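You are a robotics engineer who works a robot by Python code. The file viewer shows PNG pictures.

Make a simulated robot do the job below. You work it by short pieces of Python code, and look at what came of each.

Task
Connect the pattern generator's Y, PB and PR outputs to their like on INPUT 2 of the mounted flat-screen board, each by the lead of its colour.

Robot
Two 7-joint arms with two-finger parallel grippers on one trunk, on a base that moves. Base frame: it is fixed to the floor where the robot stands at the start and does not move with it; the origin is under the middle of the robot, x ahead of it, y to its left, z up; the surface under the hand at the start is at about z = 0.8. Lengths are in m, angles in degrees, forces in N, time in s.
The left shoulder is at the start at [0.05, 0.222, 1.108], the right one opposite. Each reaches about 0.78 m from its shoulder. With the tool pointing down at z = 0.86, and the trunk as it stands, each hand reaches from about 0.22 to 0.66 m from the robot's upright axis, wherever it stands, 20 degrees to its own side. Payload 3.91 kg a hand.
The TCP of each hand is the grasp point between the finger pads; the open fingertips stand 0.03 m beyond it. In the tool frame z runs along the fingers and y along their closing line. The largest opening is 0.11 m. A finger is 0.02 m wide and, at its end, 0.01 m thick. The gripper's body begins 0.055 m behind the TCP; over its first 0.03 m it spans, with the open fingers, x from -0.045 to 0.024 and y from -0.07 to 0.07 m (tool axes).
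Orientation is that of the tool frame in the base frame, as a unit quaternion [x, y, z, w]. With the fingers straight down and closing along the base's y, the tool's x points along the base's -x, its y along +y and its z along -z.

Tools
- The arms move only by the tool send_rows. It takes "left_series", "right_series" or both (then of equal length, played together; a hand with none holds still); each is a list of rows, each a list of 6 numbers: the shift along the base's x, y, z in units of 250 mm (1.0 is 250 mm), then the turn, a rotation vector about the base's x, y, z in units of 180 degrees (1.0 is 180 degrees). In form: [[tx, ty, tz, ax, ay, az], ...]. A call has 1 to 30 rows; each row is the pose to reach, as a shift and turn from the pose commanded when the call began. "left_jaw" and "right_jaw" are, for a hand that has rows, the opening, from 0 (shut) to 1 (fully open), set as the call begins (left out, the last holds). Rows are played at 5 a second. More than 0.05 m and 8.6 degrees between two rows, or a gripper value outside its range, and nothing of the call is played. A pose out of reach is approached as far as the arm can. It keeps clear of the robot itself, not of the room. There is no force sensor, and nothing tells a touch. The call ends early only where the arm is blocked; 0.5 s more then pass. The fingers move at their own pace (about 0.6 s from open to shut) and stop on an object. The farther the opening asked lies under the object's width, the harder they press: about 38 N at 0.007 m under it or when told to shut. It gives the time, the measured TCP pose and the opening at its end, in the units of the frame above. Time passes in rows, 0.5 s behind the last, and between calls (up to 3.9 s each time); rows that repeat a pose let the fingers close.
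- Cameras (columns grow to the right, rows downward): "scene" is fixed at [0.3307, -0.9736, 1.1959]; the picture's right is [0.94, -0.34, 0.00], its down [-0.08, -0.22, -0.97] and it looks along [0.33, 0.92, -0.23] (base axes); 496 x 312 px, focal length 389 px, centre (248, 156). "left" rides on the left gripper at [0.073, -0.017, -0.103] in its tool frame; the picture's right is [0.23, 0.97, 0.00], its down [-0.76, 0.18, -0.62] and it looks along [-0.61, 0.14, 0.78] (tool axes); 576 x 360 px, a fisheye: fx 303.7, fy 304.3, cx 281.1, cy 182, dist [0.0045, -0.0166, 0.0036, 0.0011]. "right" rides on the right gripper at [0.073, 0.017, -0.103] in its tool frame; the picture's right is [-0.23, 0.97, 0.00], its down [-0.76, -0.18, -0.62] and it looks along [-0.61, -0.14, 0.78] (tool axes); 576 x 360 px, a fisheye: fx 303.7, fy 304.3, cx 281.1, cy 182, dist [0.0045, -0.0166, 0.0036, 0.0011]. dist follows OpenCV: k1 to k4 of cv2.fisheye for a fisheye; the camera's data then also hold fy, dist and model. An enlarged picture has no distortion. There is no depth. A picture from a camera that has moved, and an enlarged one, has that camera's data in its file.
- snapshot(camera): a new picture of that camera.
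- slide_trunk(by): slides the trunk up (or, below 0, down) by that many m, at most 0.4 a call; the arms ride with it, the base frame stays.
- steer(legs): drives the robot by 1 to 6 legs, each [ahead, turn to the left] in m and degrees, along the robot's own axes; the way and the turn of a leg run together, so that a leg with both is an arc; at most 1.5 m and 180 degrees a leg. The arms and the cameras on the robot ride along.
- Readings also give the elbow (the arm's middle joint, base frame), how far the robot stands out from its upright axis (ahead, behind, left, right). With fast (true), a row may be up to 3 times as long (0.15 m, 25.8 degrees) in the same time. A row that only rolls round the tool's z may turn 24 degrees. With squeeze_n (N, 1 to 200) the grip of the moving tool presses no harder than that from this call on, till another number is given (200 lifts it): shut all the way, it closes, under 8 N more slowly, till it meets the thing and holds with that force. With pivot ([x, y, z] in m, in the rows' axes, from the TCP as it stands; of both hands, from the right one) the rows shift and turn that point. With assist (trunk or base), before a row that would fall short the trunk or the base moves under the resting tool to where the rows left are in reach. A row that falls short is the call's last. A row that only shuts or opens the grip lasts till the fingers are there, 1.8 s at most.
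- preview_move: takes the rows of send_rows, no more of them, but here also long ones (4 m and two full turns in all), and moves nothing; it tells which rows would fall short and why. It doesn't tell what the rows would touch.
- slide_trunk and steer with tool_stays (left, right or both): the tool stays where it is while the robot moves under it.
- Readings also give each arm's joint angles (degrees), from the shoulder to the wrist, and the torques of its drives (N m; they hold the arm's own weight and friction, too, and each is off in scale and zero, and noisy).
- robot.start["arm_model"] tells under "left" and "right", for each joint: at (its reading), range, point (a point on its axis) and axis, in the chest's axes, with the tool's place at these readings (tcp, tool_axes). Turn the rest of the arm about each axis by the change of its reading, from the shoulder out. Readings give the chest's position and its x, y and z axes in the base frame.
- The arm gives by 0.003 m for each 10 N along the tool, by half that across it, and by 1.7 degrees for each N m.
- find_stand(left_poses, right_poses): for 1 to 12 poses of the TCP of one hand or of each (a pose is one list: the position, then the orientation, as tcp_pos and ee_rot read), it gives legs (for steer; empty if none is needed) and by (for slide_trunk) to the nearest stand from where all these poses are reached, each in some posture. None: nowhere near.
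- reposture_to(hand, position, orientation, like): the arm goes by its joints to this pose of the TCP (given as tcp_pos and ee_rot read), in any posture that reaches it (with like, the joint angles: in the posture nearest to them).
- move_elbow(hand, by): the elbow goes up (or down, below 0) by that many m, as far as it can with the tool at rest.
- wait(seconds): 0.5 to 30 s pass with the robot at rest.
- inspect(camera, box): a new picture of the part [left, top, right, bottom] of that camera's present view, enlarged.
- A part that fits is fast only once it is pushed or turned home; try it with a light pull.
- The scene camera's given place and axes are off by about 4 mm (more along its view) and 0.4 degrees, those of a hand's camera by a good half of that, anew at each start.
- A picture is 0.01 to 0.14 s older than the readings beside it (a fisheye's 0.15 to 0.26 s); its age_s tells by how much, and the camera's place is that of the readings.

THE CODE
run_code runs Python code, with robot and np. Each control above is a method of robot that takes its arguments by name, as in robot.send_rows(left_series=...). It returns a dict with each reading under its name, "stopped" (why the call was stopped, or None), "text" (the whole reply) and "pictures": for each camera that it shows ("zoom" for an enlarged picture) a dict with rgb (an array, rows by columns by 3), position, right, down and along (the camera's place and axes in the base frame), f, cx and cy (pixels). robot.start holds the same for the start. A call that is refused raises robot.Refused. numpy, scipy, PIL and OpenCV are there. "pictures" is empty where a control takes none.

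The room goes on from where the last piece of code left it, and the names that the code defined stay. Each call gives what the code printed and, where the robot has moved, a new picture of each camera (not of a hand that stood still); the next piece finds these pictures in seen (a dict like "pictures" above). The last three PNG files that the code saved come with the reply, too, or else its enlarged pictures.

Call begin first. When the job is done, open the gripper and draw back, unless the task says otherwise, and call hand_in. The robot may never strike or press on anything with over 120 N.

Request:
begin()

```text
The code runs in /workdir/runs/start0.
time: 0.0
left_tcp_pos: [0.387, 0.2116, 1.0857]
left_ee_rot: [-0.001, 1.0, 0.0, -0.002]
left_grip_width: 0.1099
left_joint angles: [111.3, 51.1, -83.6, 108.2, 110.7, -107.1, 61.0]
left_joint torques: [10.4, -1.82, 5.25, -1.51, -0.06, 0.02, 0.05]
left_elbow: [0.2379, 0.4408, 1.1826]
right_tcp_pos: [0.3955, -0.0748, 1.0931]
right_ee_rot: [0.0, 1.0, 0.001, 0.001]
right_grip_width: 0.1099
right_joint angles: [109.6, 26.6, -80.8, 97.8, -69.6, 104.6, -104.6]
right_joint torques: [11.46, -0.71, 4.79, -3.36, 0.03, 0.07, -0.04]
right_elbow: [0.307, -0.3381, 1.2043]
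trunk travel left (down, up): [-0.35, 0.132]
robot x, y, heading: [0.0006, -0.0019, 0.0]
stands out: [0.441, 0.293, 0.505, 0.4]
chest position: [0.0011, -0.0003, 1.108]
chest axes: [[1.0, 0.0, 0.0], [0.0, 1.0, 0.0], [0.0, 0.0, 1.0]]
at 0 s; pictures: scene, right, left
```

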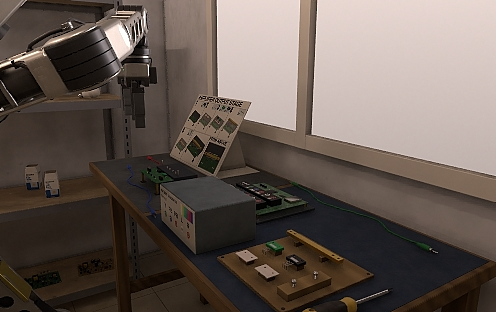

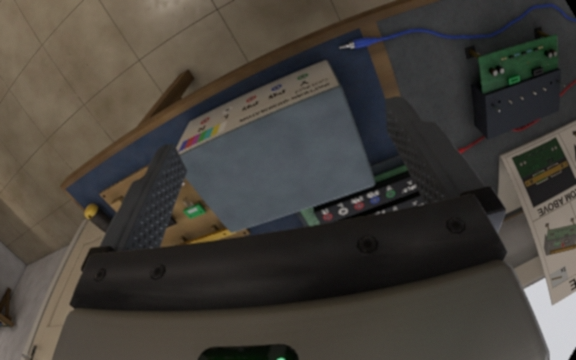

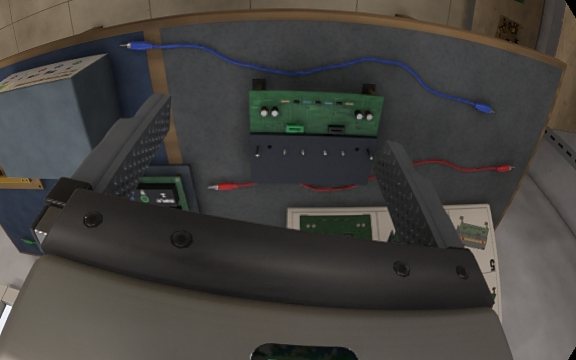

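```python
import json
print(robot.start.keys())
print(json.dumps(robot.start["arm_model"],indent=0)[:3000])
for k,v in robot.start["pictures"].items():
    print(k,{a:b for a,b in v.items() if a!='rgb'})
r=robot.inspect(camera="scene",box=[130,140,330,270])
print(r['text'])
```

```text
dict_keys(['stopped', 'text', 'time', 'left_tcp_pos', 'left_ee_rot', 'left_grip_width', 'left_joint angles', 'left_joint torques', 'left_elbow', 'right_tcp_pos', 'right_ee_rot', 'right_grip_width', 'right_joint angles', 'right_joint torques', 'right_elbow', 'trunk travel left (down, up)', 'robot x, y, heading', 'stands out', 'chest position', 'chest axes', 'pictures', 'arm_model'])
{
"left": {
"at": [
111.26,
51.09,
-83.59,
108.19,
110.7,
-107.11,
61.05
],
"range": [
[
-66.0,
170.0
],
[
-23.0,
147.0
],
[
-147.0,
147.0
],
[
2.0,
144.0
],
[
-164.0,
164.0
],
[
-115.0,
115.0
],
[
-172.0,
172.0
]
],
"point": [
[
0.05,
0.1578,
0.0
],
[
0.05,
0.2222,
0.0
],
[
0.1023,
0.2917,
0.0203
],
[
0.2378,
0.4413,
0.0754
],
[
0.2959,
0.3752,
0.1093
],
[
0.3867,
0.2115,
0.1669
],
[
0.3866,
0.2115,
0.1119
]
],
"axis": [
[
0.0,
-1.0,
0.0
],
[
-0.3625,
0.0,
0.932
],
[
-0.5853,
-0.7782,
-0.2277
],
[
0.4412,
-0.0701,
-0.8947
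],
[
-0.4636,
0.8358,
-0.2941
],
[
-0.8747,
-0.4846,
0.0016
],
[
0.0015,
0.0006,
1.0
]
],
"slides": [
false,
false,
false,
false,
false,
false,
false
],
"tcp": [
0.3864,
0.2114,
-0.0231
],
"tool_axes": [
[
-1.0,
-0.0006,
0.0015
],
[
-0.0006,
1.0,
-0.0006
],
[
-0.0015,
-0.0006,
-1.0
]
]
},
"right": {
"at": [
109.61,
26.64,
-80.83,
97.83,
-69.59,
104.63,
-104.58
],
"range": [
[
-66.0,
170.0
],
[
-23.0,
147.0
],
[
-147.0,
147.0
],
[
2.0,
144.0
],
[
-164.0,
164.0
],
[
-115.0,
115.0
],
[
-172.0,
172.0
]
],
"point": [
[
0.05,
-0.1578,
0.0
],
[
0.05,
-0.2222,
0.0
],
[
0.1252,
-0.2623,
0.0268
],
[
0.3078,
-0.338,
0.0953
],
[
0.3481,
-0.2583,
0.1255
],
[
0.3962,
-0.0751,
0.1755
],
[
0.3963,
-0.075,
0.1205
]
],
"axis": [
[
0.0,
-1.0,
0.0
],
[
0.3357,
0.0,
-0.942
],
[
0.842,
-0.4483,
0.3
],
[
-0.3987,
-0.1424,
0.906
],
[
0.2454,
0.9353,
0.255
],
[
-0.9672,
0.254,
-0.0008
],
[
0.0014,
0.0022,
-1.0
]
],
"slides": [
false,
false,
false,
false,
false,
false,
false
],
"tcp": [
0.3965,
-0.0747,
-0.0145
],
"tool_axes": [
[
-1.0,
0.0023,
-0.0014
],
[
0.0023,
1.0,
0.0022
],
[
0.0014,
0.0022,
-1.0
]
]
}
}
scene {'position': array([ 0.3307, -0.9736,  1.1959]), 'right': array([ 0.9407, -0.3393,  0.    ]), 'down': array([-0.0779, -0.2159, -0.9733]), 'along': array([ 0.3302,  0.9156, -0.2295]), 'f': 388.9, 'cx': 248.0, 'cy': 156.0, 'age_s': 0.021}
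right {'position': array([ 0.3227, -0.0582,  1.1966]), 'right': array([0.2312, 0.9729, 0.0022]), 'down': array([ 0.7588, -0.1817,  0.6254]), 'along': array([ 0.6089, -0.1429, -0.7803]), 'f': 303.7, 'cx': 281.1, 'cy': 182.0, 'fy': 304.3, 'dist': array([ 0.0045, -0.0166,  0.0036,  0.0011]), 'model': 'fisheye', 'age_s': 0.23}
left {'position': array([0.3125, 0.1932, 1.1885]), 'right': array([-0.2269,  0.9739, -0.001 ]), 'down': array([0.7622, 0.1782, 0.6222]), 'along': array([ 0.6062,  0.1405, -0.7828]), 'f': 303.7, 'cx': 281.1, 'cy': 182.0, 'fy': 304.3, 'dist': array([ 0.0045, -0.0166,  0.0036,  0.0011]), 'model': 'fisheye', 'age_s': 0.183}
2.40 times; it has an f, cx and cy of its own
at 0 s; pictures: 002_zoom.png
```

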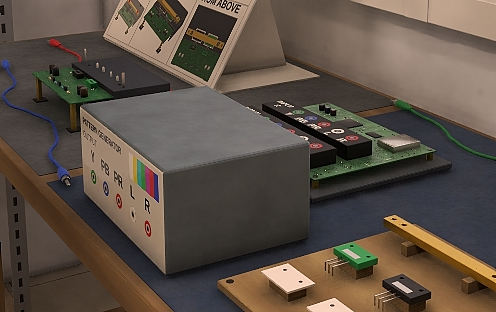

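```python
import cv2
from PIL import Image
from scipy.spatial.transform import Rotation as Rot
np.set_printoptions(precision=4,suppress=True)
def save(p,name,scale=1,gain=1.0):
    im=p['rgb'] if isinstance(p,dict) else p
    im=np.clip(255*(im/255.)**(1/gain),0,255).astype(np.uint8)
    if scale!=1: im=cv2.resize(im,None,fx=scale,fy=scale,interpolation=cv2.INTER_CUBIC)
    Image.fromarray(im).save(name)
def zoom(cam,box):
    r=robot.inspect(camera=cam,box=[int(b) for b in box]); return r['pictures']['zoom']
z1=zoom('scene',[205,165,325,240]); save(z1,'a.png',2,1.4)
z2=zoom('scene',[150,175,240,255]); save(z2,'b.png',2,1.4)
z3=zoom('scene',[270,165,470,290]); save(z3,'c.png',2,1.4)
print({a:b for a,b in z2.items() if a!='rgb'}, z2['rgb'].shape)
```

```text
{'position': array([ 0.3307, -0.9736,  1.1959]), 'right': array([ 0.9407, -0.3393,  0.    ]), 'down': array([-0.0779, -0.2159, -0.9733]), 'along': array([ 0.3302,  0.9156, -0.2295]), 'f': 1516.5, 'cx': 454.7, 'cy': -74.1, 'age_s': 0.021} (312, 496, 3)
at 0 s; pictures: a.png, b.png, c.png
```

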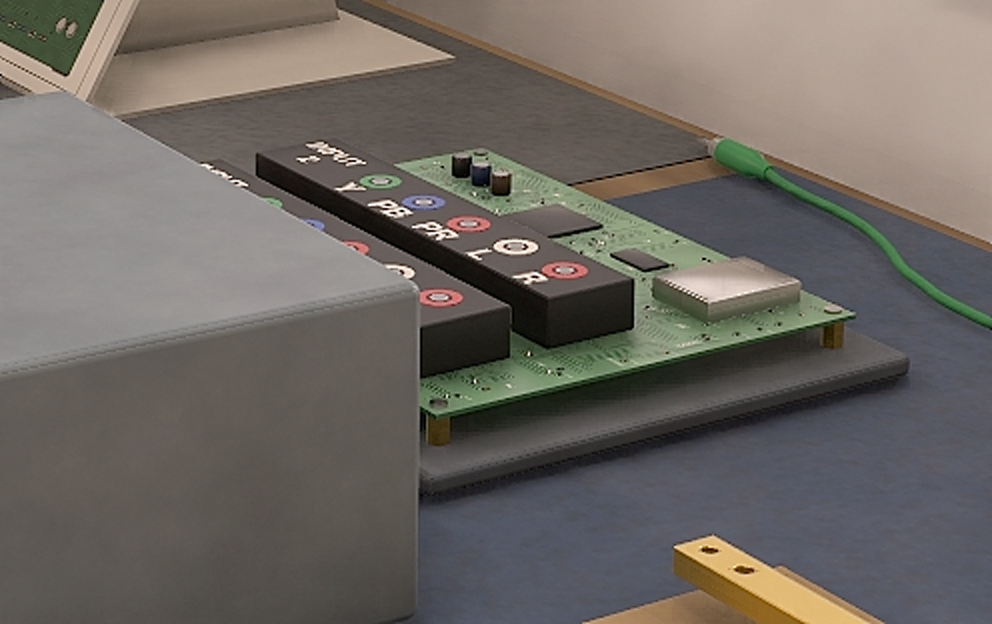

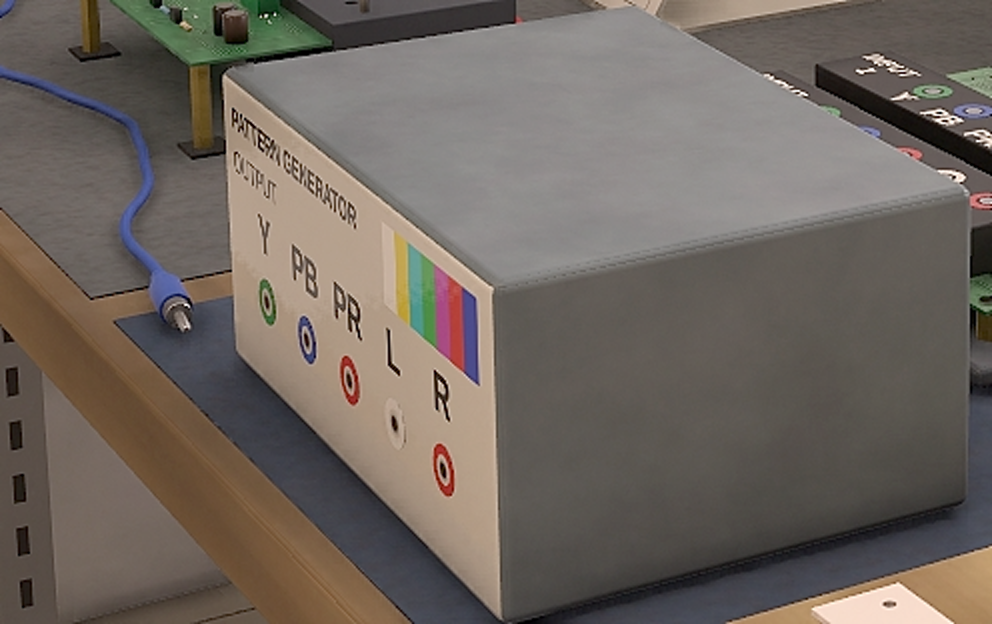

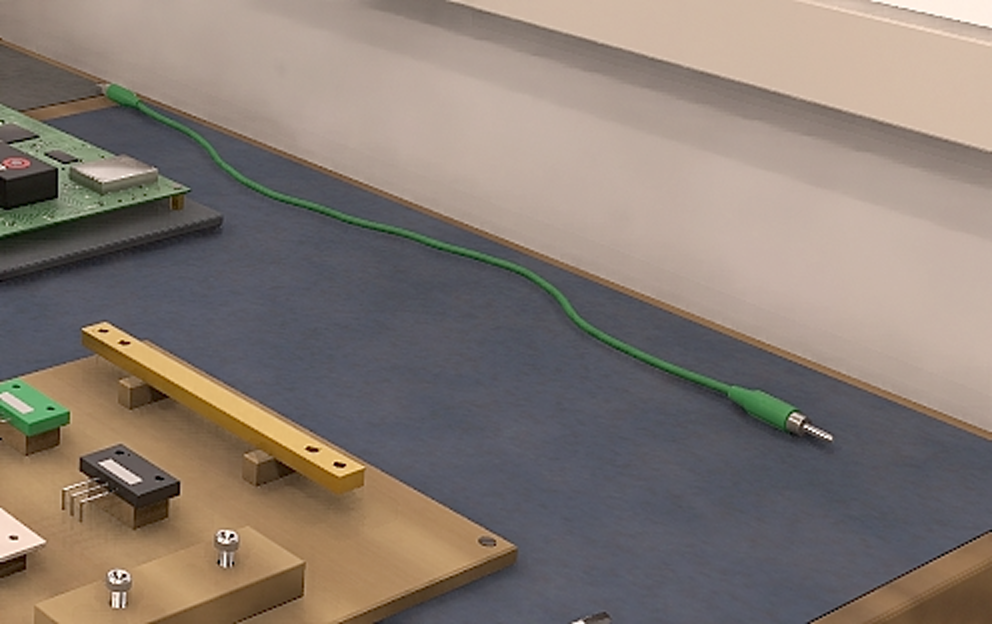

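```python
def ray(p,u,v):
    fx=p['f']; fy=p.get('fy',fx)
    x=(u-p['cx'])/fx; y=(v-p['cy'])/fy
    if p.get('model')=='fisheye':
        k=p['dist']; rd=np.hypot(x,y); th=rd
        for _ in range(20):
            th=rd/(1+k[0]*th**2+k[1]*th**4+k[2]*th**6+k[3]*th**8)
        if rd<1e-9: d=np.array([0,0,1.])
        else: d=np.array([np.sin(th)*x/rd,np.sin(th)*y/rd,np.cos(th)])
    else: d=np.array([x,y,1.]); d/=np.linalg.norm(d)
    w=d[0]*p['right']+d[1]*p['down']+d[2]*p['along']
    return np.array(p['position']),w/np.linalg.norm(w)
def proj(p,X):
    d=np.array(X)-p['position']; x,y,z=d@p['right'],d@p['down'],d@p['along']
    fx=p['f']; fy=p.get('fy',fx)
    if p.get('model')=='fisheye':
        k=p['dist']; r=np.hypot(x,y); th=np.arctan2(r,z); rd=th*(1+k[0]*th**2+k[1]*th**4+k[2]*th**6+k[3]*th**8)
        return np.array([p['cx']+fx*rd*x/max(r,1e-12),p['cy']+fy*rd*y/max(r,1e-12)])
    return np.array([p['cx']+fx*x/z,p['cy']+fy*y/z])
def onz(p,u,v,z):
    o,d=ray(p,u,v); return o+d*(z-o[2])/d[2]
def onplane(p,u,v,P0,n):
    o,d=ray(p,u,v); return o+d*((np.array(P0)-o)@n)/(d@n)
def tri(obs):
    A=np.zeros((3,3)); b=np.zeros(3); rs=[]
    for p,u,v in obs:
        o,d=ray(p,u,v); M=np.eye(3)-np.outer(d,d); A+=M; b+=M@o; rs.append((o,M))
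    X=np.linalg.solve(A,b)
    return X,[round(float(np.linalg.norm(M@(X-o)))*1000,2) for o,M in rs]
S0=robot.start['pictures']
L0,R0,C0=S0['left'],S0['right'],S0['scene']
print('blue tip',tri([(L0,122,46),(R0,341,47),(z2,184/2,328/2)]))
print('gen top corner near-left',tri([(L0,107,55),(R0,327,61),(z2,226/2,72/2)]))
print('gen top corner near-right',tri([(R0,178,149),(z2,496/2,292/2)]))
for n,uv in dict(blueA=(138,46),blueB=(485,108),redA=(225,187),redB=(505,168)).items(): print(n,onz(L0,*uv,0.806))
for n,uv in dict(gA=(122,96),gB=(765,408)).items(): print(n,onz(z3,uv[0]/2,uv[1]/2,0.806))
for n,uv in dict(Y=(380,181),PB=(424,202),PR=(467,224),R=(563,270),R2=(440,297)).items(): print(n,onz(z1,uv[0]/2,uv[1]/2,0.84))
for n,uv in dict(a=(238,357),b=(502,620),c=(965,503)).items(): print(n,onz(z2,uv[0]/2,uv[1]/2,0.80))
save(L0,'a.png',2,1.4);save(R0,'b.png',2,1.4);save(C0,'c.png',2,1.4)
```

```text
blue tip (array([ 0.4269, -0.0012,  0.8091]), [2.38, 2.25, 2.38])
gen top corner near-left (array([ 0.4291, -0.0082,  0.8811]), [23.4, 23.69, 21.8])
gen top corner near-right (array([ 0.4817, -0.2239,  0.8958]), [2.94, 2.94])
blueA [0.4274 0.0241 0.806 ]
blueB [0.3898 0.5423 0.806 ]
redA [0.64   0.1741 0.806 ]
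redB [0.4788 0.6686 0.806 ]
gA [0.9002 0.1454 0.806 ]
gB [ 0.9608 -0.3665  0.806 ]
Y [0.7157 0.0677 0.84  ]
PB [0.7219 0.0397 0.84  ]
PR [0.7272 0.0118 0.84  ]
R [ 0.7395 -0.0435  0.84  ]
R2 [ 0.6915 -0.0541  0.84  ]
a [ 0.4409 -0.0084  0.8   ]
b [ 0.4838 -0.2197  0.8   ]
c [ 0.6293 -0.1944  0.8   ]
at 0 s; pictures: a.png, b.png, c.png
```

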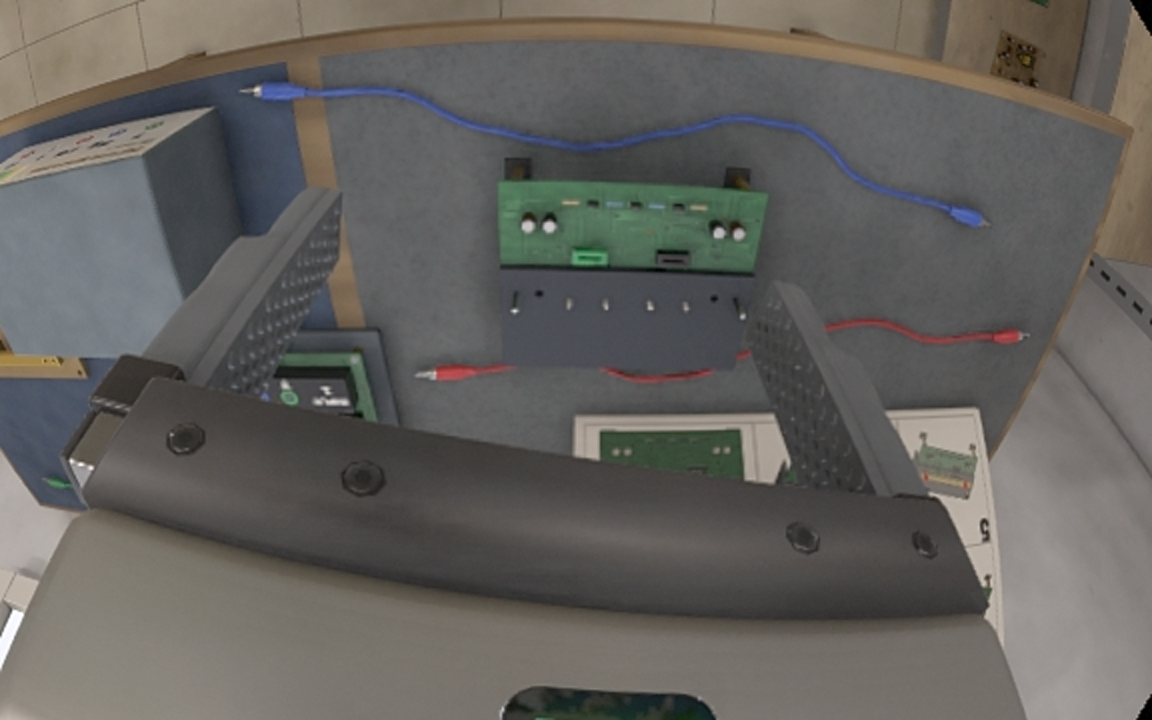

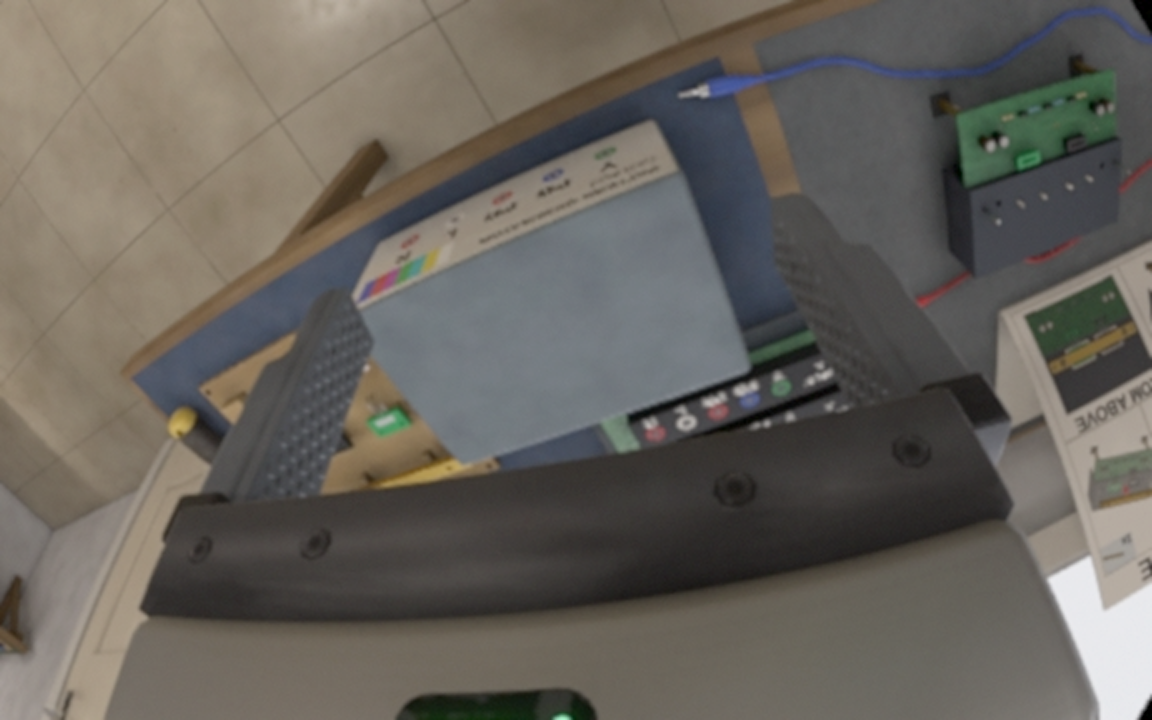

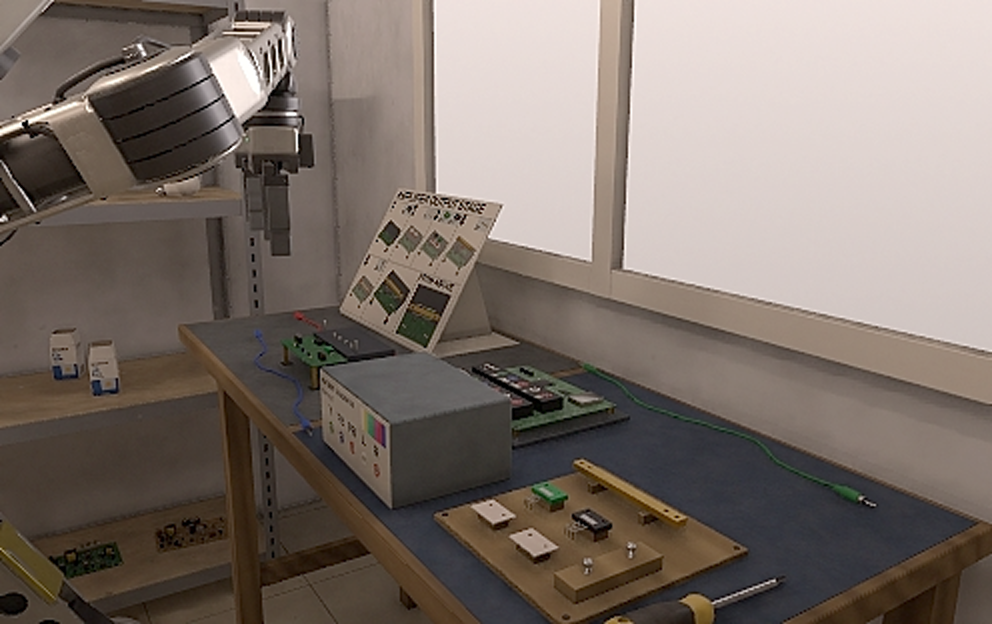

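```python
st=dict(robot.start)
cmd={}
def sync(h=None,r=None):
    r=r or st
    for hh in ([h] if h else ['left','right']):
        cmd[hh]=(np.array(r[hh+'_tcp_pos'],float),Rot.from_quat(r[hh+'_ee_rot']))
sync()
def upd(r):
    for k,v in r.items():
        if k not in('pictures',): st[k]=v
    return r
def meas(h): return np.array(st[h+'_tcp_pos']),Rot.from_quat(st[h+'_ee_rot'])
def mkrows(h,wps,step=0.03,ang=6.,start=None):
    p0,R0_=start or cmd[h]; out=[]
    for p1,R1 in wps:
        p1=np.array(p1,float); rv=(R1*R0_.inv()).as_rotvec()
        n=max(1,int(np.ceil(max(np.linalg.norm(p1-p0)/step,np.degrees(np.linalg.norm(rv))/ang)-1e-9)))
        for i in range(1,n+1):
            out.append((p0+(p1-p0)*i/n,Rot.from_rotvec(rv*i/n)*R0_))
        p0,R0_=p1,R1
    return out
def rel(h,poses):
    p0,R0_=cmd[h]
    return [list(map(float,np.r_[(p-p0)/0.25,(R*R0_.inv()).as_rotvec()/np.pi])) for p,R in poses]
def play(h,poses,jaw=None,quiet=False,**kw):
    i=0
    while i<len(poses):
        ch=poses[i:i+25]; i+=25
        a={h+'_series':rel(h,ch)}
        if jaw is not None: a[h+'_jaw']=float(jaw)
        r=upd(robot.send_rows(**a,**kw))
        cmd[h]=ch[-1]
        pm,Rm=meas(h); e=pm-cmd[h][0]; ea=np.degrees((Rm*cmd[h][1].inv()).magnitude())
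        if r['stopped'] or np.linalg.norm(e)>0.012 or ea>5:
            print('!!',h,'stopped:',r['stopped'],'err',e,ea); print(r['text']); sync(h); return False
    if not quiet: print(h,'at',pm,'err mm',np.round(e*1000,1),'deg %.1f'%ea,'grip',st[h+'_grip_width'],'q',st[h+'_joint angles'])
    return True
def go(h,pos=None,R=None,jaw=None,step=0.03,ang=6.,**kw):
    pos=cmd[h][0] if pos is None else pos; R=cmd[h][1] if R is None else R
    return play(h,mkrows(h,[(pos,R)],step,ang),jaw,**kw)
def prev(h,wps):
    r=robot.preview_move(**{h+'_series':rel(h,[(np.array(p,float),R) for p,R in wps])}); print(r['text']); return r
def Rzx(z,x):
    z=np.array(z,float); z/=np.linalg.norm(z); x=np.array(x,float); x=x-z*(x@z); x/=np.linalg.norm(x)
    return Rot.from_matrix(np.c_[x,np.cross(z,x),z])
RD=Rzx([0,0,-1],[-1,0,0])
def Rax(ax,deg): 
    ax=np.array(ax,float); return Rot.from_rotvec(ax/np.linalg.norm(ax)*np.radians(deg))
def snap(c):
    r=robot.snapshot(camera=c); return r['pictures'][c]
prev('right',[([0.62,-0.06,1.05],RD)])
prev('left',[([0.62,0.12,1.05],RD)])
```

```text
right hand would fall short: row 1 (row 1: the arm is stretched; short by 0.024 m and 0.0 degrees; no clear posture reaches the last pose from here; it does with the base 0.1 m ahead and 0.0 to the left; it does with the tool turned by [21.0, -21.0, 0.0] degrees about the base axes; with assist the robot looks for a place from which the rows are in reach)
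left hand would fall short: row 1 (row 1: the arm is stretched; short by 0.007 m and 0.0 degrees; the last pose is in reach with the trunk moved by 0.05 m; with assist the robot looks for a place from which the rows are in reach)
at 0 s; pictures: scene
```

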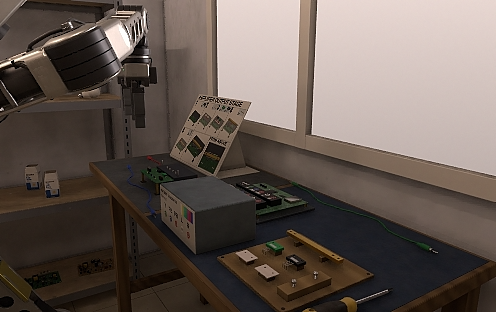

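```python
def RB(tilt,yaw=0):
    t=np.radians(tilt); return Rax([0,0,1],yaw)*Rzx([np.sin(t),0,-np.cos(t)],[np.cos(t),0,np.sin(t)])
def RA(tilt,yaw=0):
    t=np.radians(tilt); return Rax([0,0,1],yaw)*Rzx([np.sin(t),0,-np.cos(t)],[-np.cos(t),0,-np.sin(t)])
p=cmd['right'][0]
for s in (1,-1):
    print(s); prev('right',[(p+[0.03,-0.03,0],RA(0,90*s)),(p+[0.06,-0.03,0],RA(0,179*s)),([0.66,-0.05,1.03],RB(35,11))])
```

```text
1
right hand would fall short: row 1, 2, 3 (row 1: joint 6, 7 at its end (1 is at the shoulder); short by 0.013 m and 24.0 degrees; another posture of the arm reaches the last pose; with assist the robot looks for a place from which the rows are in reach)
-1
every row is in reach
at 0 s; pictures: scene
```

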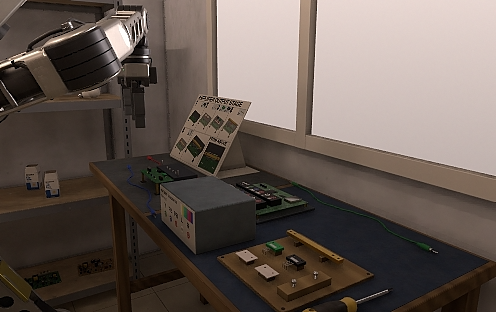

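```python
p=cmd['right'][0]
play('right',mkrows('right',[(p+[0.03,-0.03,0],RA(0,-90)),(p+[0.06,-0.03,0],RA(0,-179)),([0.68,-0.05,1.03],RB(35,11))],0.03,8))
P1=snap('right'); save(P1,'a.png',2,1.4)
```

```text
right at [ 0.6803 -0.0503  1.0308] err mm [ 0.3 -0.3  0.8] deg 0.4 grip 0.1099 q [106.7, 6.4, -110.2, 48.4, -83.5, 57.5, 33.1]
at 7 s; pictures: scene, right, a.png
```

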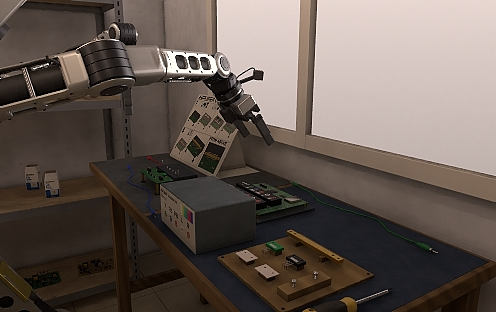

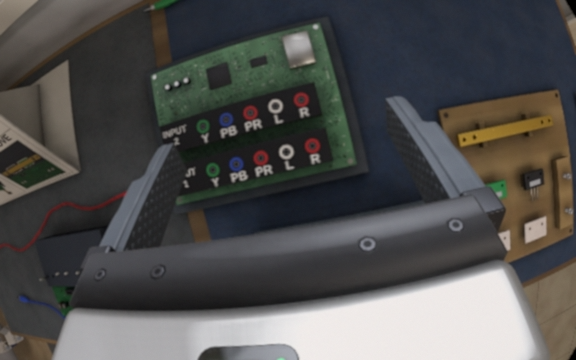

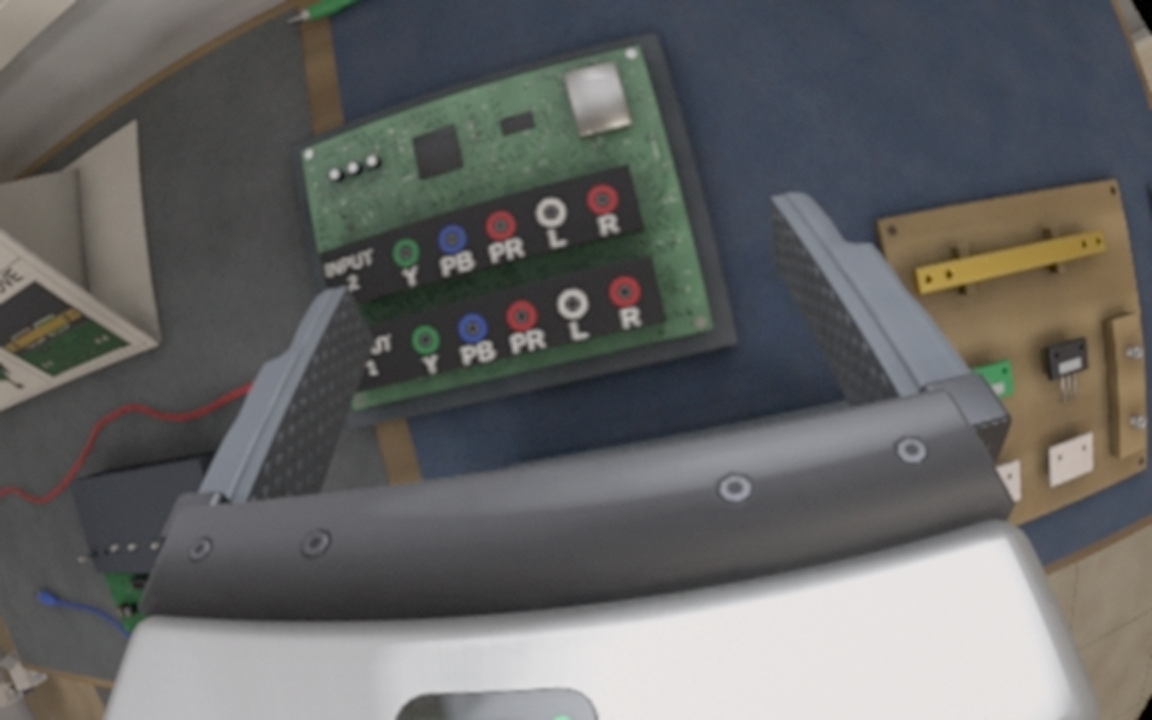

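```python
go('right',[0.67,0.03,0.97],RB(35,11))
P2=snap('right'); Z2=zoom('right',[170,40,400,184]); save(Z2,'a.png',2,1.3)
print({a:b for a,b in Z2.items() if a!='rgb'})
```

```text
right at [0.6692 0.0306 0.9696] err mm [-0.8  0.6 -0.4] deg 0.4 grip 0.1099 q [100.0, -6.2, -112.3, 39.8, -86.9, 54.3, 39.8]
{'position': array([0.6754, 0.0131, 1.096 ]), 'right': array([ 0.0012, -0.9908, -0.1352]), 'down': array([-0.9971, -0.0116,  0.0764]), 'along': array([-0.0773,  0.1347, -0.9878]), 'f': 666.3, 'cx': 276.9, 'cy': 463.6, 'age_s': 0.22}
at 9 s; pictures: scene, right, a.png
```

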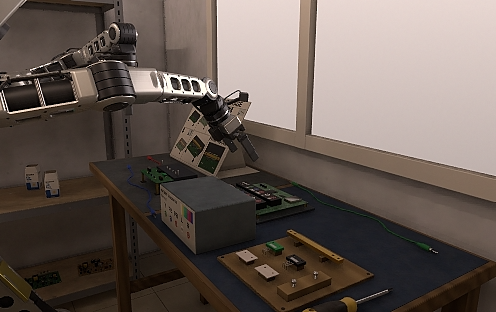

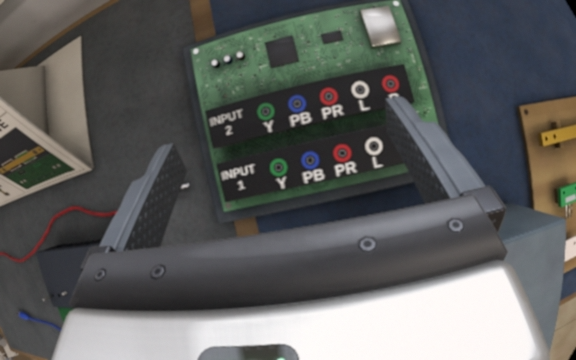

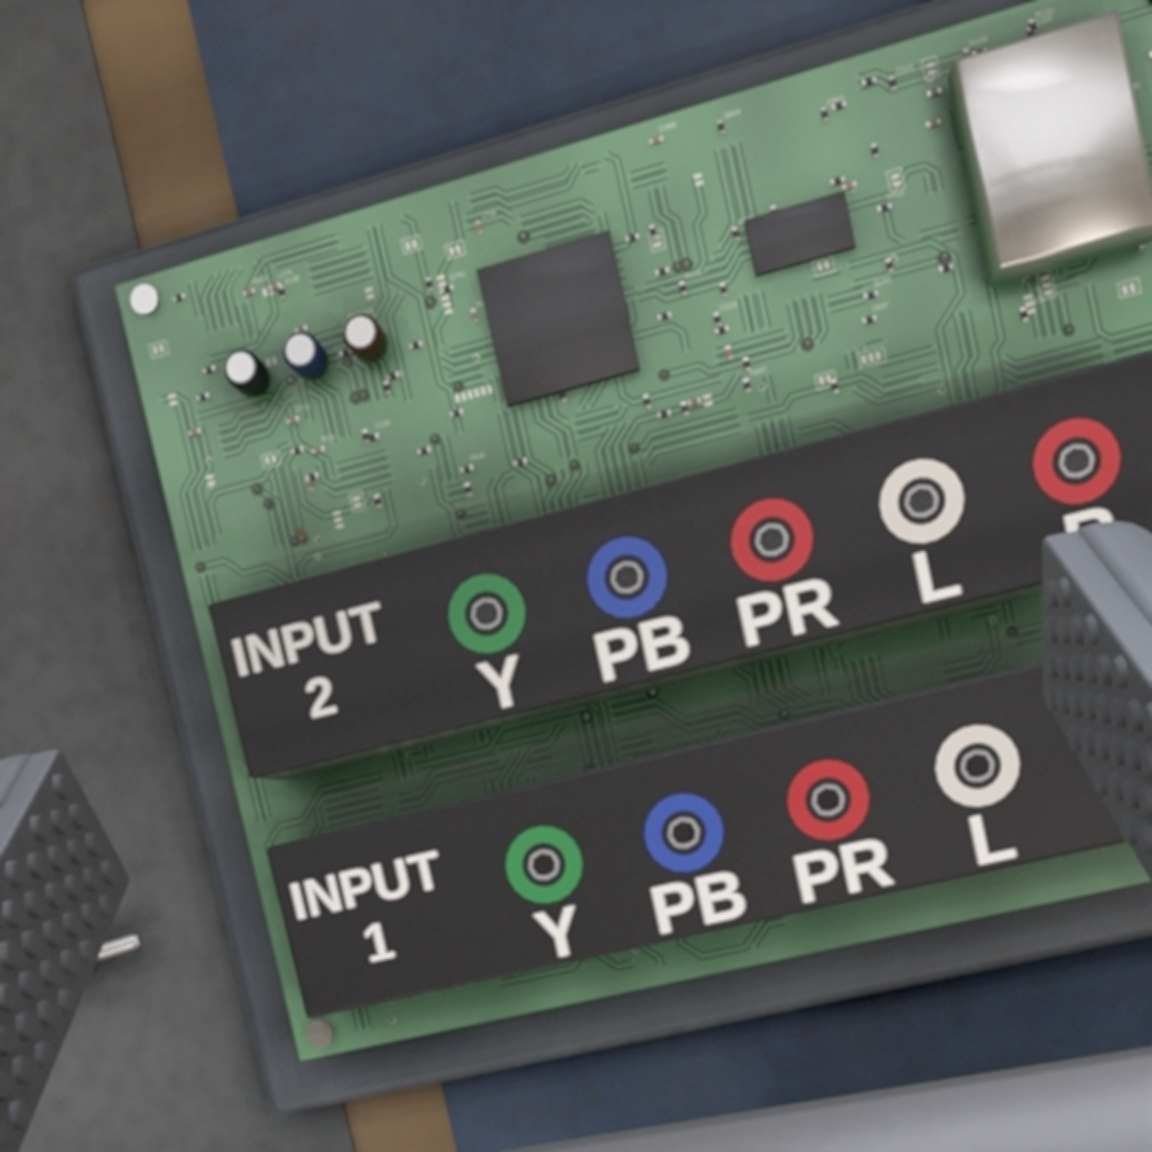

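```python
J2={}
for n,a,b,c in [('Y',(486,613),(405,253),(380,181)),('PB',(626,577),(452,239),(424,202)),('PR',(771,539),(501,225),(467,224)),('R',(1076,461),(602,199),(563,270))]:
    X,e=tri([(Z2,a[0]/2,a[1]/2),(P1,b[0]/2,b[1]/2),(z1,c[0]/2,c[1]/2)]); J2[n]=X; print(n,X,e)
d=J2['Y']-J2['R']; print(np.linalg.norm(d)/4,np.degrees(np.arctan2(-d[0],d[1])))
p=cmd['left'][0]
for s in (1,-1):
    print(s); prev('left',[(p+[0.0,0.03,0],RA(0,90*s)),(p+[0.0,0.03,0],RA(0,179*s))])
```

```text
Y [0.7168 0.0618 0.8417] [1.48, 4.07, 3.06]
PB [0.7232 0.0347 0.8415] [1.57, 4.3, 2.99]
PR [0.7294 0.0077 0.8413] [1.43, 4.8, 3.6]
R [ 0.742  -0.0461  0.8411] [1.72, 4.95, 3.45]
0.02769920348019589 13.182015718169117
1
left hand would fall short: row 2 (row 2: joint 3, 7 at its end (1 is at the shoulder); short by 0.002 m and 43.0 degrees; another posture of the arm reaches the last pose; with assist the robot looks for a place from which the rows are in reach)
-1
every row is in reach
at 9 s; pictures: scene
```

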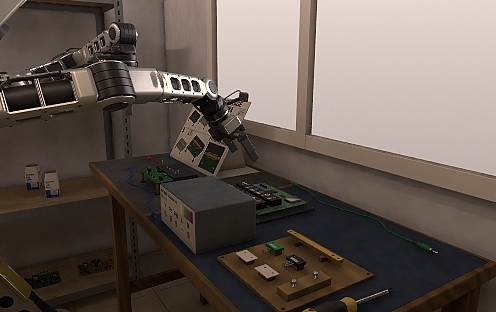

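```python
p=cmd['left'][0]
play('left',mkrows('left',[(p+[-0.02,0.03,0],RA(0,-90)),(p+[-0.05,0.03,0],RA(0,-179))],0.03,8))
P3=snap('left'); save(P3,'a.png',2,1.4)
print(st['stands out'])
```

```text
left at [0.3368 0.2417 1.0849] err mm [-0.2  0.1 -0.8] deg 0.6 grip 0.1099 q [112.6, 61.2, -81.2, 118.9, 114.6, -109.1, -116.6]
[0.708, 0.293, 0.537, 0.293]
at 14 s; pictures: scene, left, a.png
```

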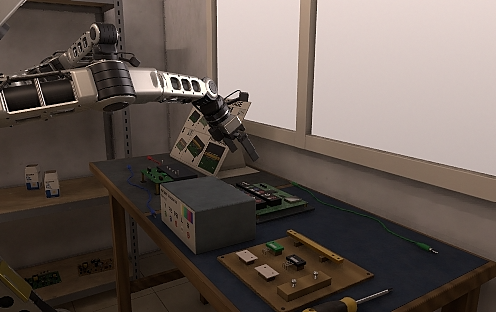

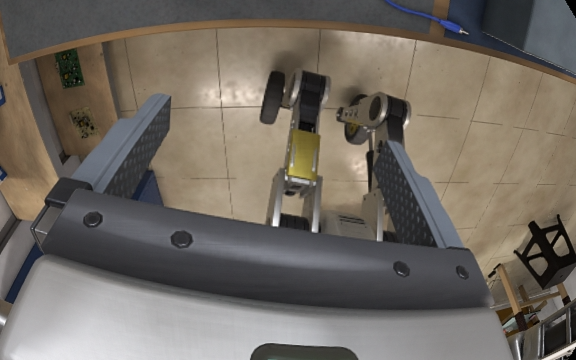

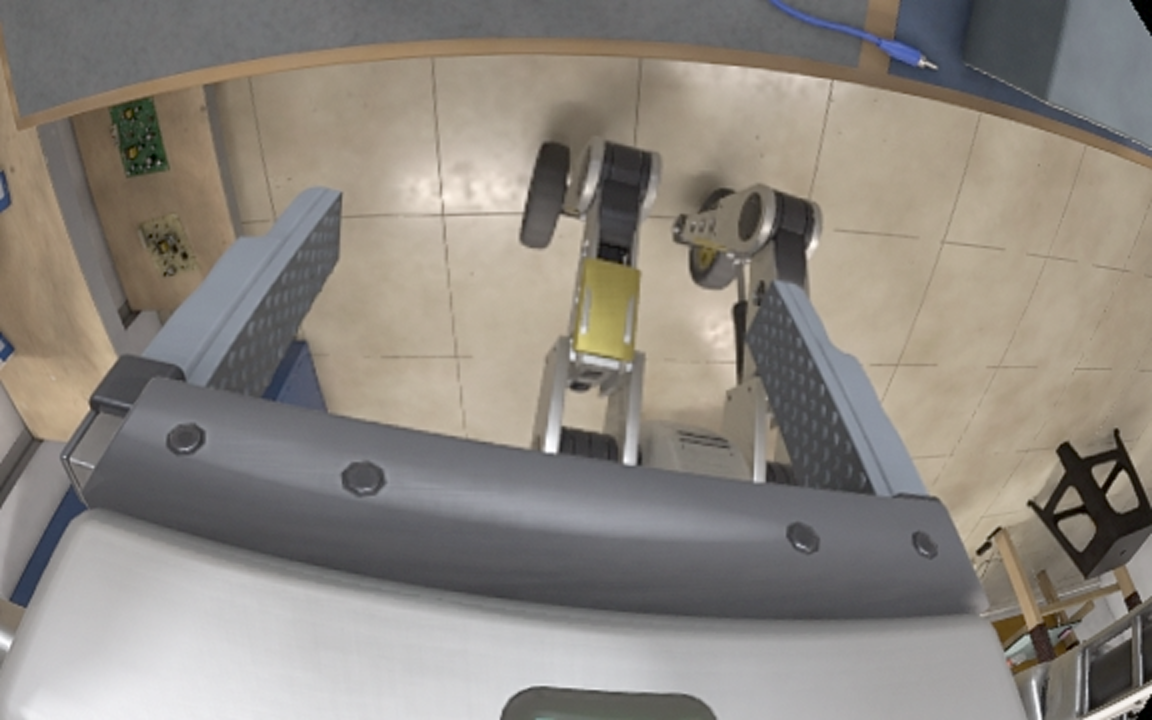

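```python
za=zoom('scene',[185,85,305,160]); save(za,'a.png',2,1.6)
zb=zoom('scene',[215,122,285,166]); save(zb,'b.png',2,1.6)
zc=zoom('scene',[385,225,455,269]); save(zc,'c.png',2,1.4)
print(zb['f'],zc['f'])
```

```text
2755.3 2755.3
at 14 s; pictures: a.png, b.png, c.png
```

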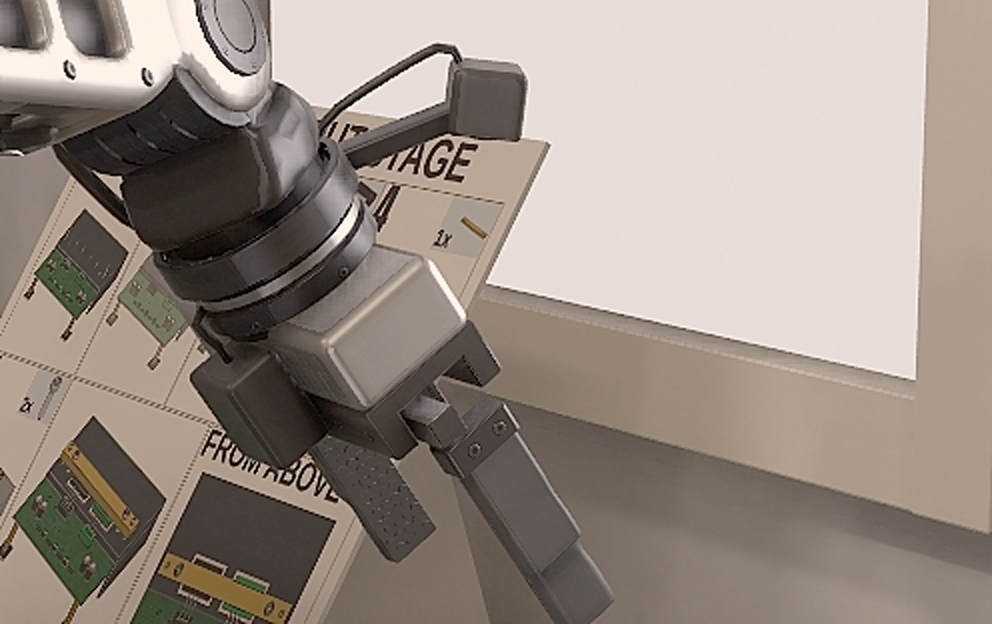

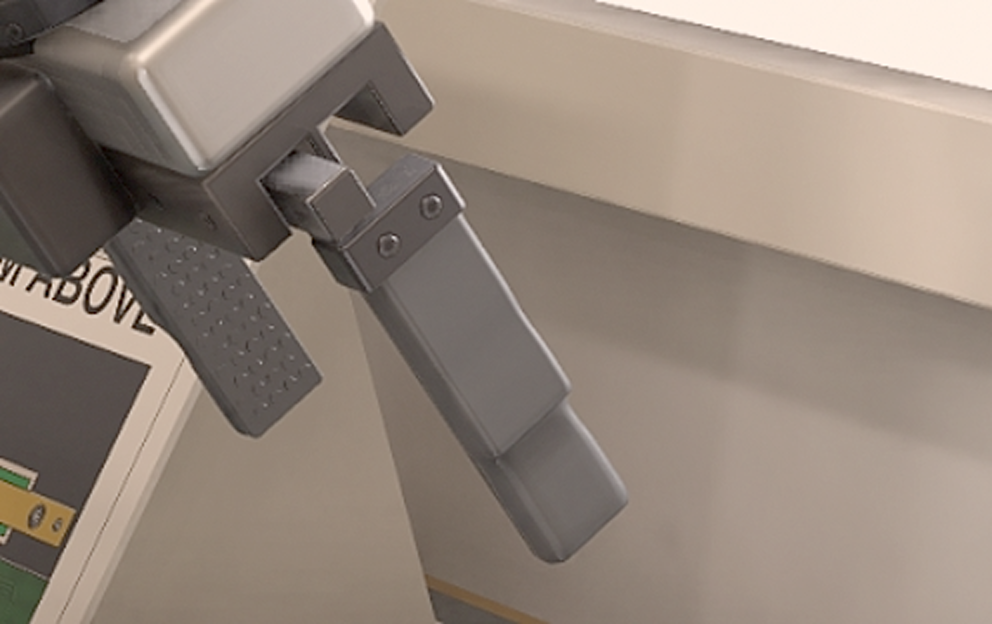

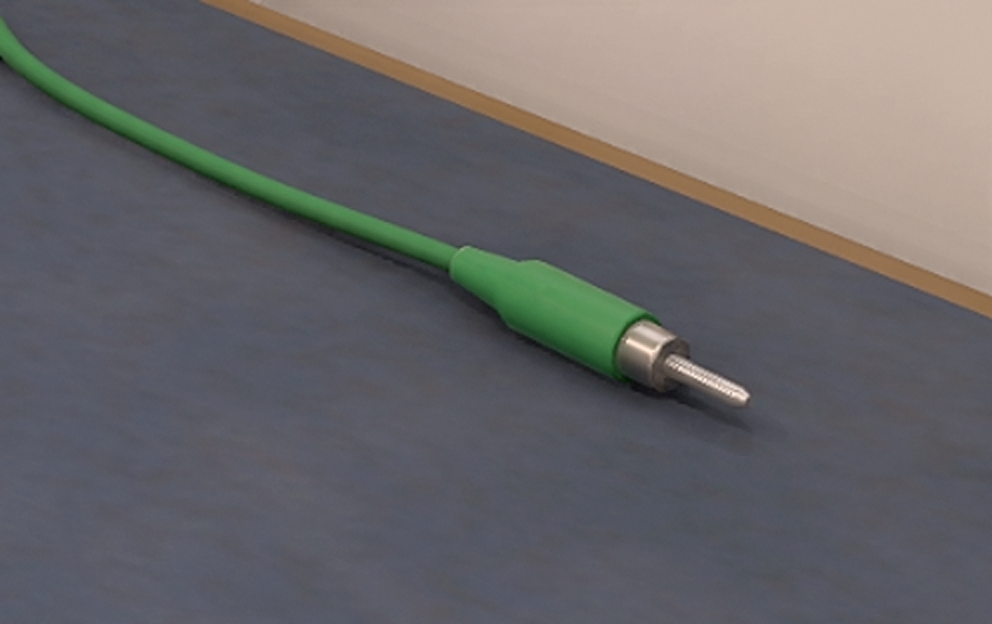

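```python
from scipy.optimize import least_squares
TH=np.radians(12.0); U=np.array([np.cos(TH),np.sin(TH),0]); V=np.array([-np.sin(TH),np.cos(TH),0]); Zu=np.array([0,0,1.])
def T(X): X=np.array(X); return np.array([X@U,X@V,X[2]])
def W(u,v,z): return u*U+v*V+z*Zu
AM=robot.start['arm_model']
def fk(h,q,full=False):
    m=AM[h]; R=np.eye(3); t=np.zeros(3); pts=[]
    for i in range(7):
        a=np.array(m['axis'][i]); a=a/np.linalg.norm(a); p=np.array(m['point'][i])
        pts.append(R@p+t)
        Ri=cv2.Rodrigues(a*np.radians(q[i]-m['at'][i]))[0]
        t=t+R@(p-Ri@p); R=R@Ri
    P=R@np.array(m['tcp'])+t; Rt=R@np.array(m['tool_axes']).T
    return (P,Rt,pts) if full else (P,Rt)
def chest(): return np.array(st['chest position']),np.array(st['chest axes']).T
c,Rc=chest(); P,Rt=fk('right',st['right_joint angles']); print(c+Rc@P,st['right_tcp_pos'])
def ik(h,pos,R,ch=None,q0=None,w=0.002):
    c,Rc=ch or chest(); pl=Rc.T@(np.array(pos)-c); Rl=Rc.T@R.as_matrix()
    rg=np.array(AM[h]['range']); q0=np.clip(np.array(q0 if q0 is not None else st[h+'_joint angles'],float),rg[:,0]+1.1,rg[:,1]-1.1)
    def f(q):
        P,Rt=fk(h,q); return np.r_[(P-pl)*1000,np.degrees(cv2.Rodrigues(Rt@Rl.T)[0].ravel()),w*(q-q0)]
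    s=least_squares(f,q0,bounds=(rg[:,0]+1,rg[:,1]-1))
    e=f(s.x); P,Rt,pts=fk(h,s.x,True)
    return s.x,np.linalg.norm(e[:3]),np.linalg.norm(e[3:6]),c+Rc@pts[3]
# leads
blue=[(246,92),(305,93),(350,92),(390,92),(425,103),(450,119),(490,130),(540,141),(585,147),(640,140),(700,127),(740,119),(790,127),(820,140),(850,173),(880,189),(920,201),(950,210),(990,225)]
B=np.array([onz(L0,u/2,v/2,0.803) for u,v in blue]); print('blue len tip-tip',np.linalg.norm(np.diff(B,axis=0),axis=1).sum()); print(np.array([T(b) for b in B])[[0,1,4,8,11,14,17,18]])
for n,uv in dict(edge1=(20,127),edge2=(400,57),edge3=(870,78),edge4=(1100,143)).items(): print(n,T(onz(P3,uv[0]/2,uv[1]/2,0.8)))
for n,uv in dict(cardFR=(574,414),cardFL=(978,408),redtipA=(416,376),redA=(478,371),redtipB=(1030,336),redB=(990,339)).items(): print(n,T(onz(L0,uv[0]/2,uv[1]/2,0.803)))
print('card top right',T(tri([(C0,503/2,204/2),(za,548/2,144/2),(P2,0,0)][:2]+[(L0,574/2,414/2)][:0])[0]) if 0 else '')
for n,uv in dict(cardFR=(160,343),cardBR=(136,122),gtip=(290,21)).items(): print(n,T(onz(P1,uv[0]/2,uv[1]/2,0.803)))
print('amp', [T(tri([(L0,a[0]/2,a[1]/2),(R0,b[0]/2,b[1]/2)])[0]) for a,b in [((498,182),(957,112)),((768,193),(1115,71)),((503,366),(975,274))]])
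for n,uv in dict(tip=(748,400),collar=(675,365),bodyfront=(640,348),bodyrear=(522,292),rear=(460,262)).items(): print(n,T(onz(zc,uv[0]/2,uv[1]/2,0.8075)))
for n,uv in dict(tableBR=(990,522),wallline=(700,405)).items(): print(n,T(onz(C0,uv[0]/2,uv[1]/2,0.8)))
```

```text
[0.6724 0.0293 0.9714] [0.6692, 0.0303, 0.9701]
blue len tip-tip 0.5895639482866168
[[ 0.4206 -0.0902  0.803 ]
 [ 0.4268 -0.0452  0.803 ]
 [ 0.4402  0.0373  0.803 ]
 [ 0.4712  0.141   0.803 ]
 [ 0.4451  0.2422  0.803 ]
 [ 0.4749  0.3309  0.803 ]
 [ 0.4928  0.4294  0.803 ]
 [ 0.5001  0.4769  0.803 ]]
edge1 [0.3871 0.6276 0.8   ]
edge2 [0.3894 0.2686 0.8   ]
edge3 [ 0.3977 -0.043   0.8   ]
edge4 [ 0.4001 -0.2958  0.8   ]
cardFR [0.7074 0.141  0.803 ]
cardFL [0.7018 0.5635 0.803 ]
redtipA [0.6676 0.007  0.803 ]
redA [0.661  0.0604 0.803 ]
redtipB [0.608  0.5869 0.803 ]
redB [0.614  0.5321 0.803 ]
card top right 
cardFR [0.7157 0.1471 0.803 ]
cardBR [0.9062 0.1534 0.803 ]
gtip [ 0.9242 -0.0111  0.803 ]
amp [array([0.4823, 0.0872, 0.8383]), array([0.4846, 0.2571, 0.8383]), array([0.6186, 0.0864, 0.8454])]
tip [ 0.8585 -0.5933  0.8075]
collar [ 0.8595 -0.5808  0.8075]
bodyfront [ 0.8601 -0.5746  0.8075]
bodyrear [ 0.8617 -0.5535  0.8075]
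rear [ 0.8627 -0.5419  0.8075]
tableBR [ 0.9416 -0.6678  0.8   ]
wallline [ 0.9471 -0.2596  0.8   ]
at 14 s; pictures: none, as the robot has not moved
```

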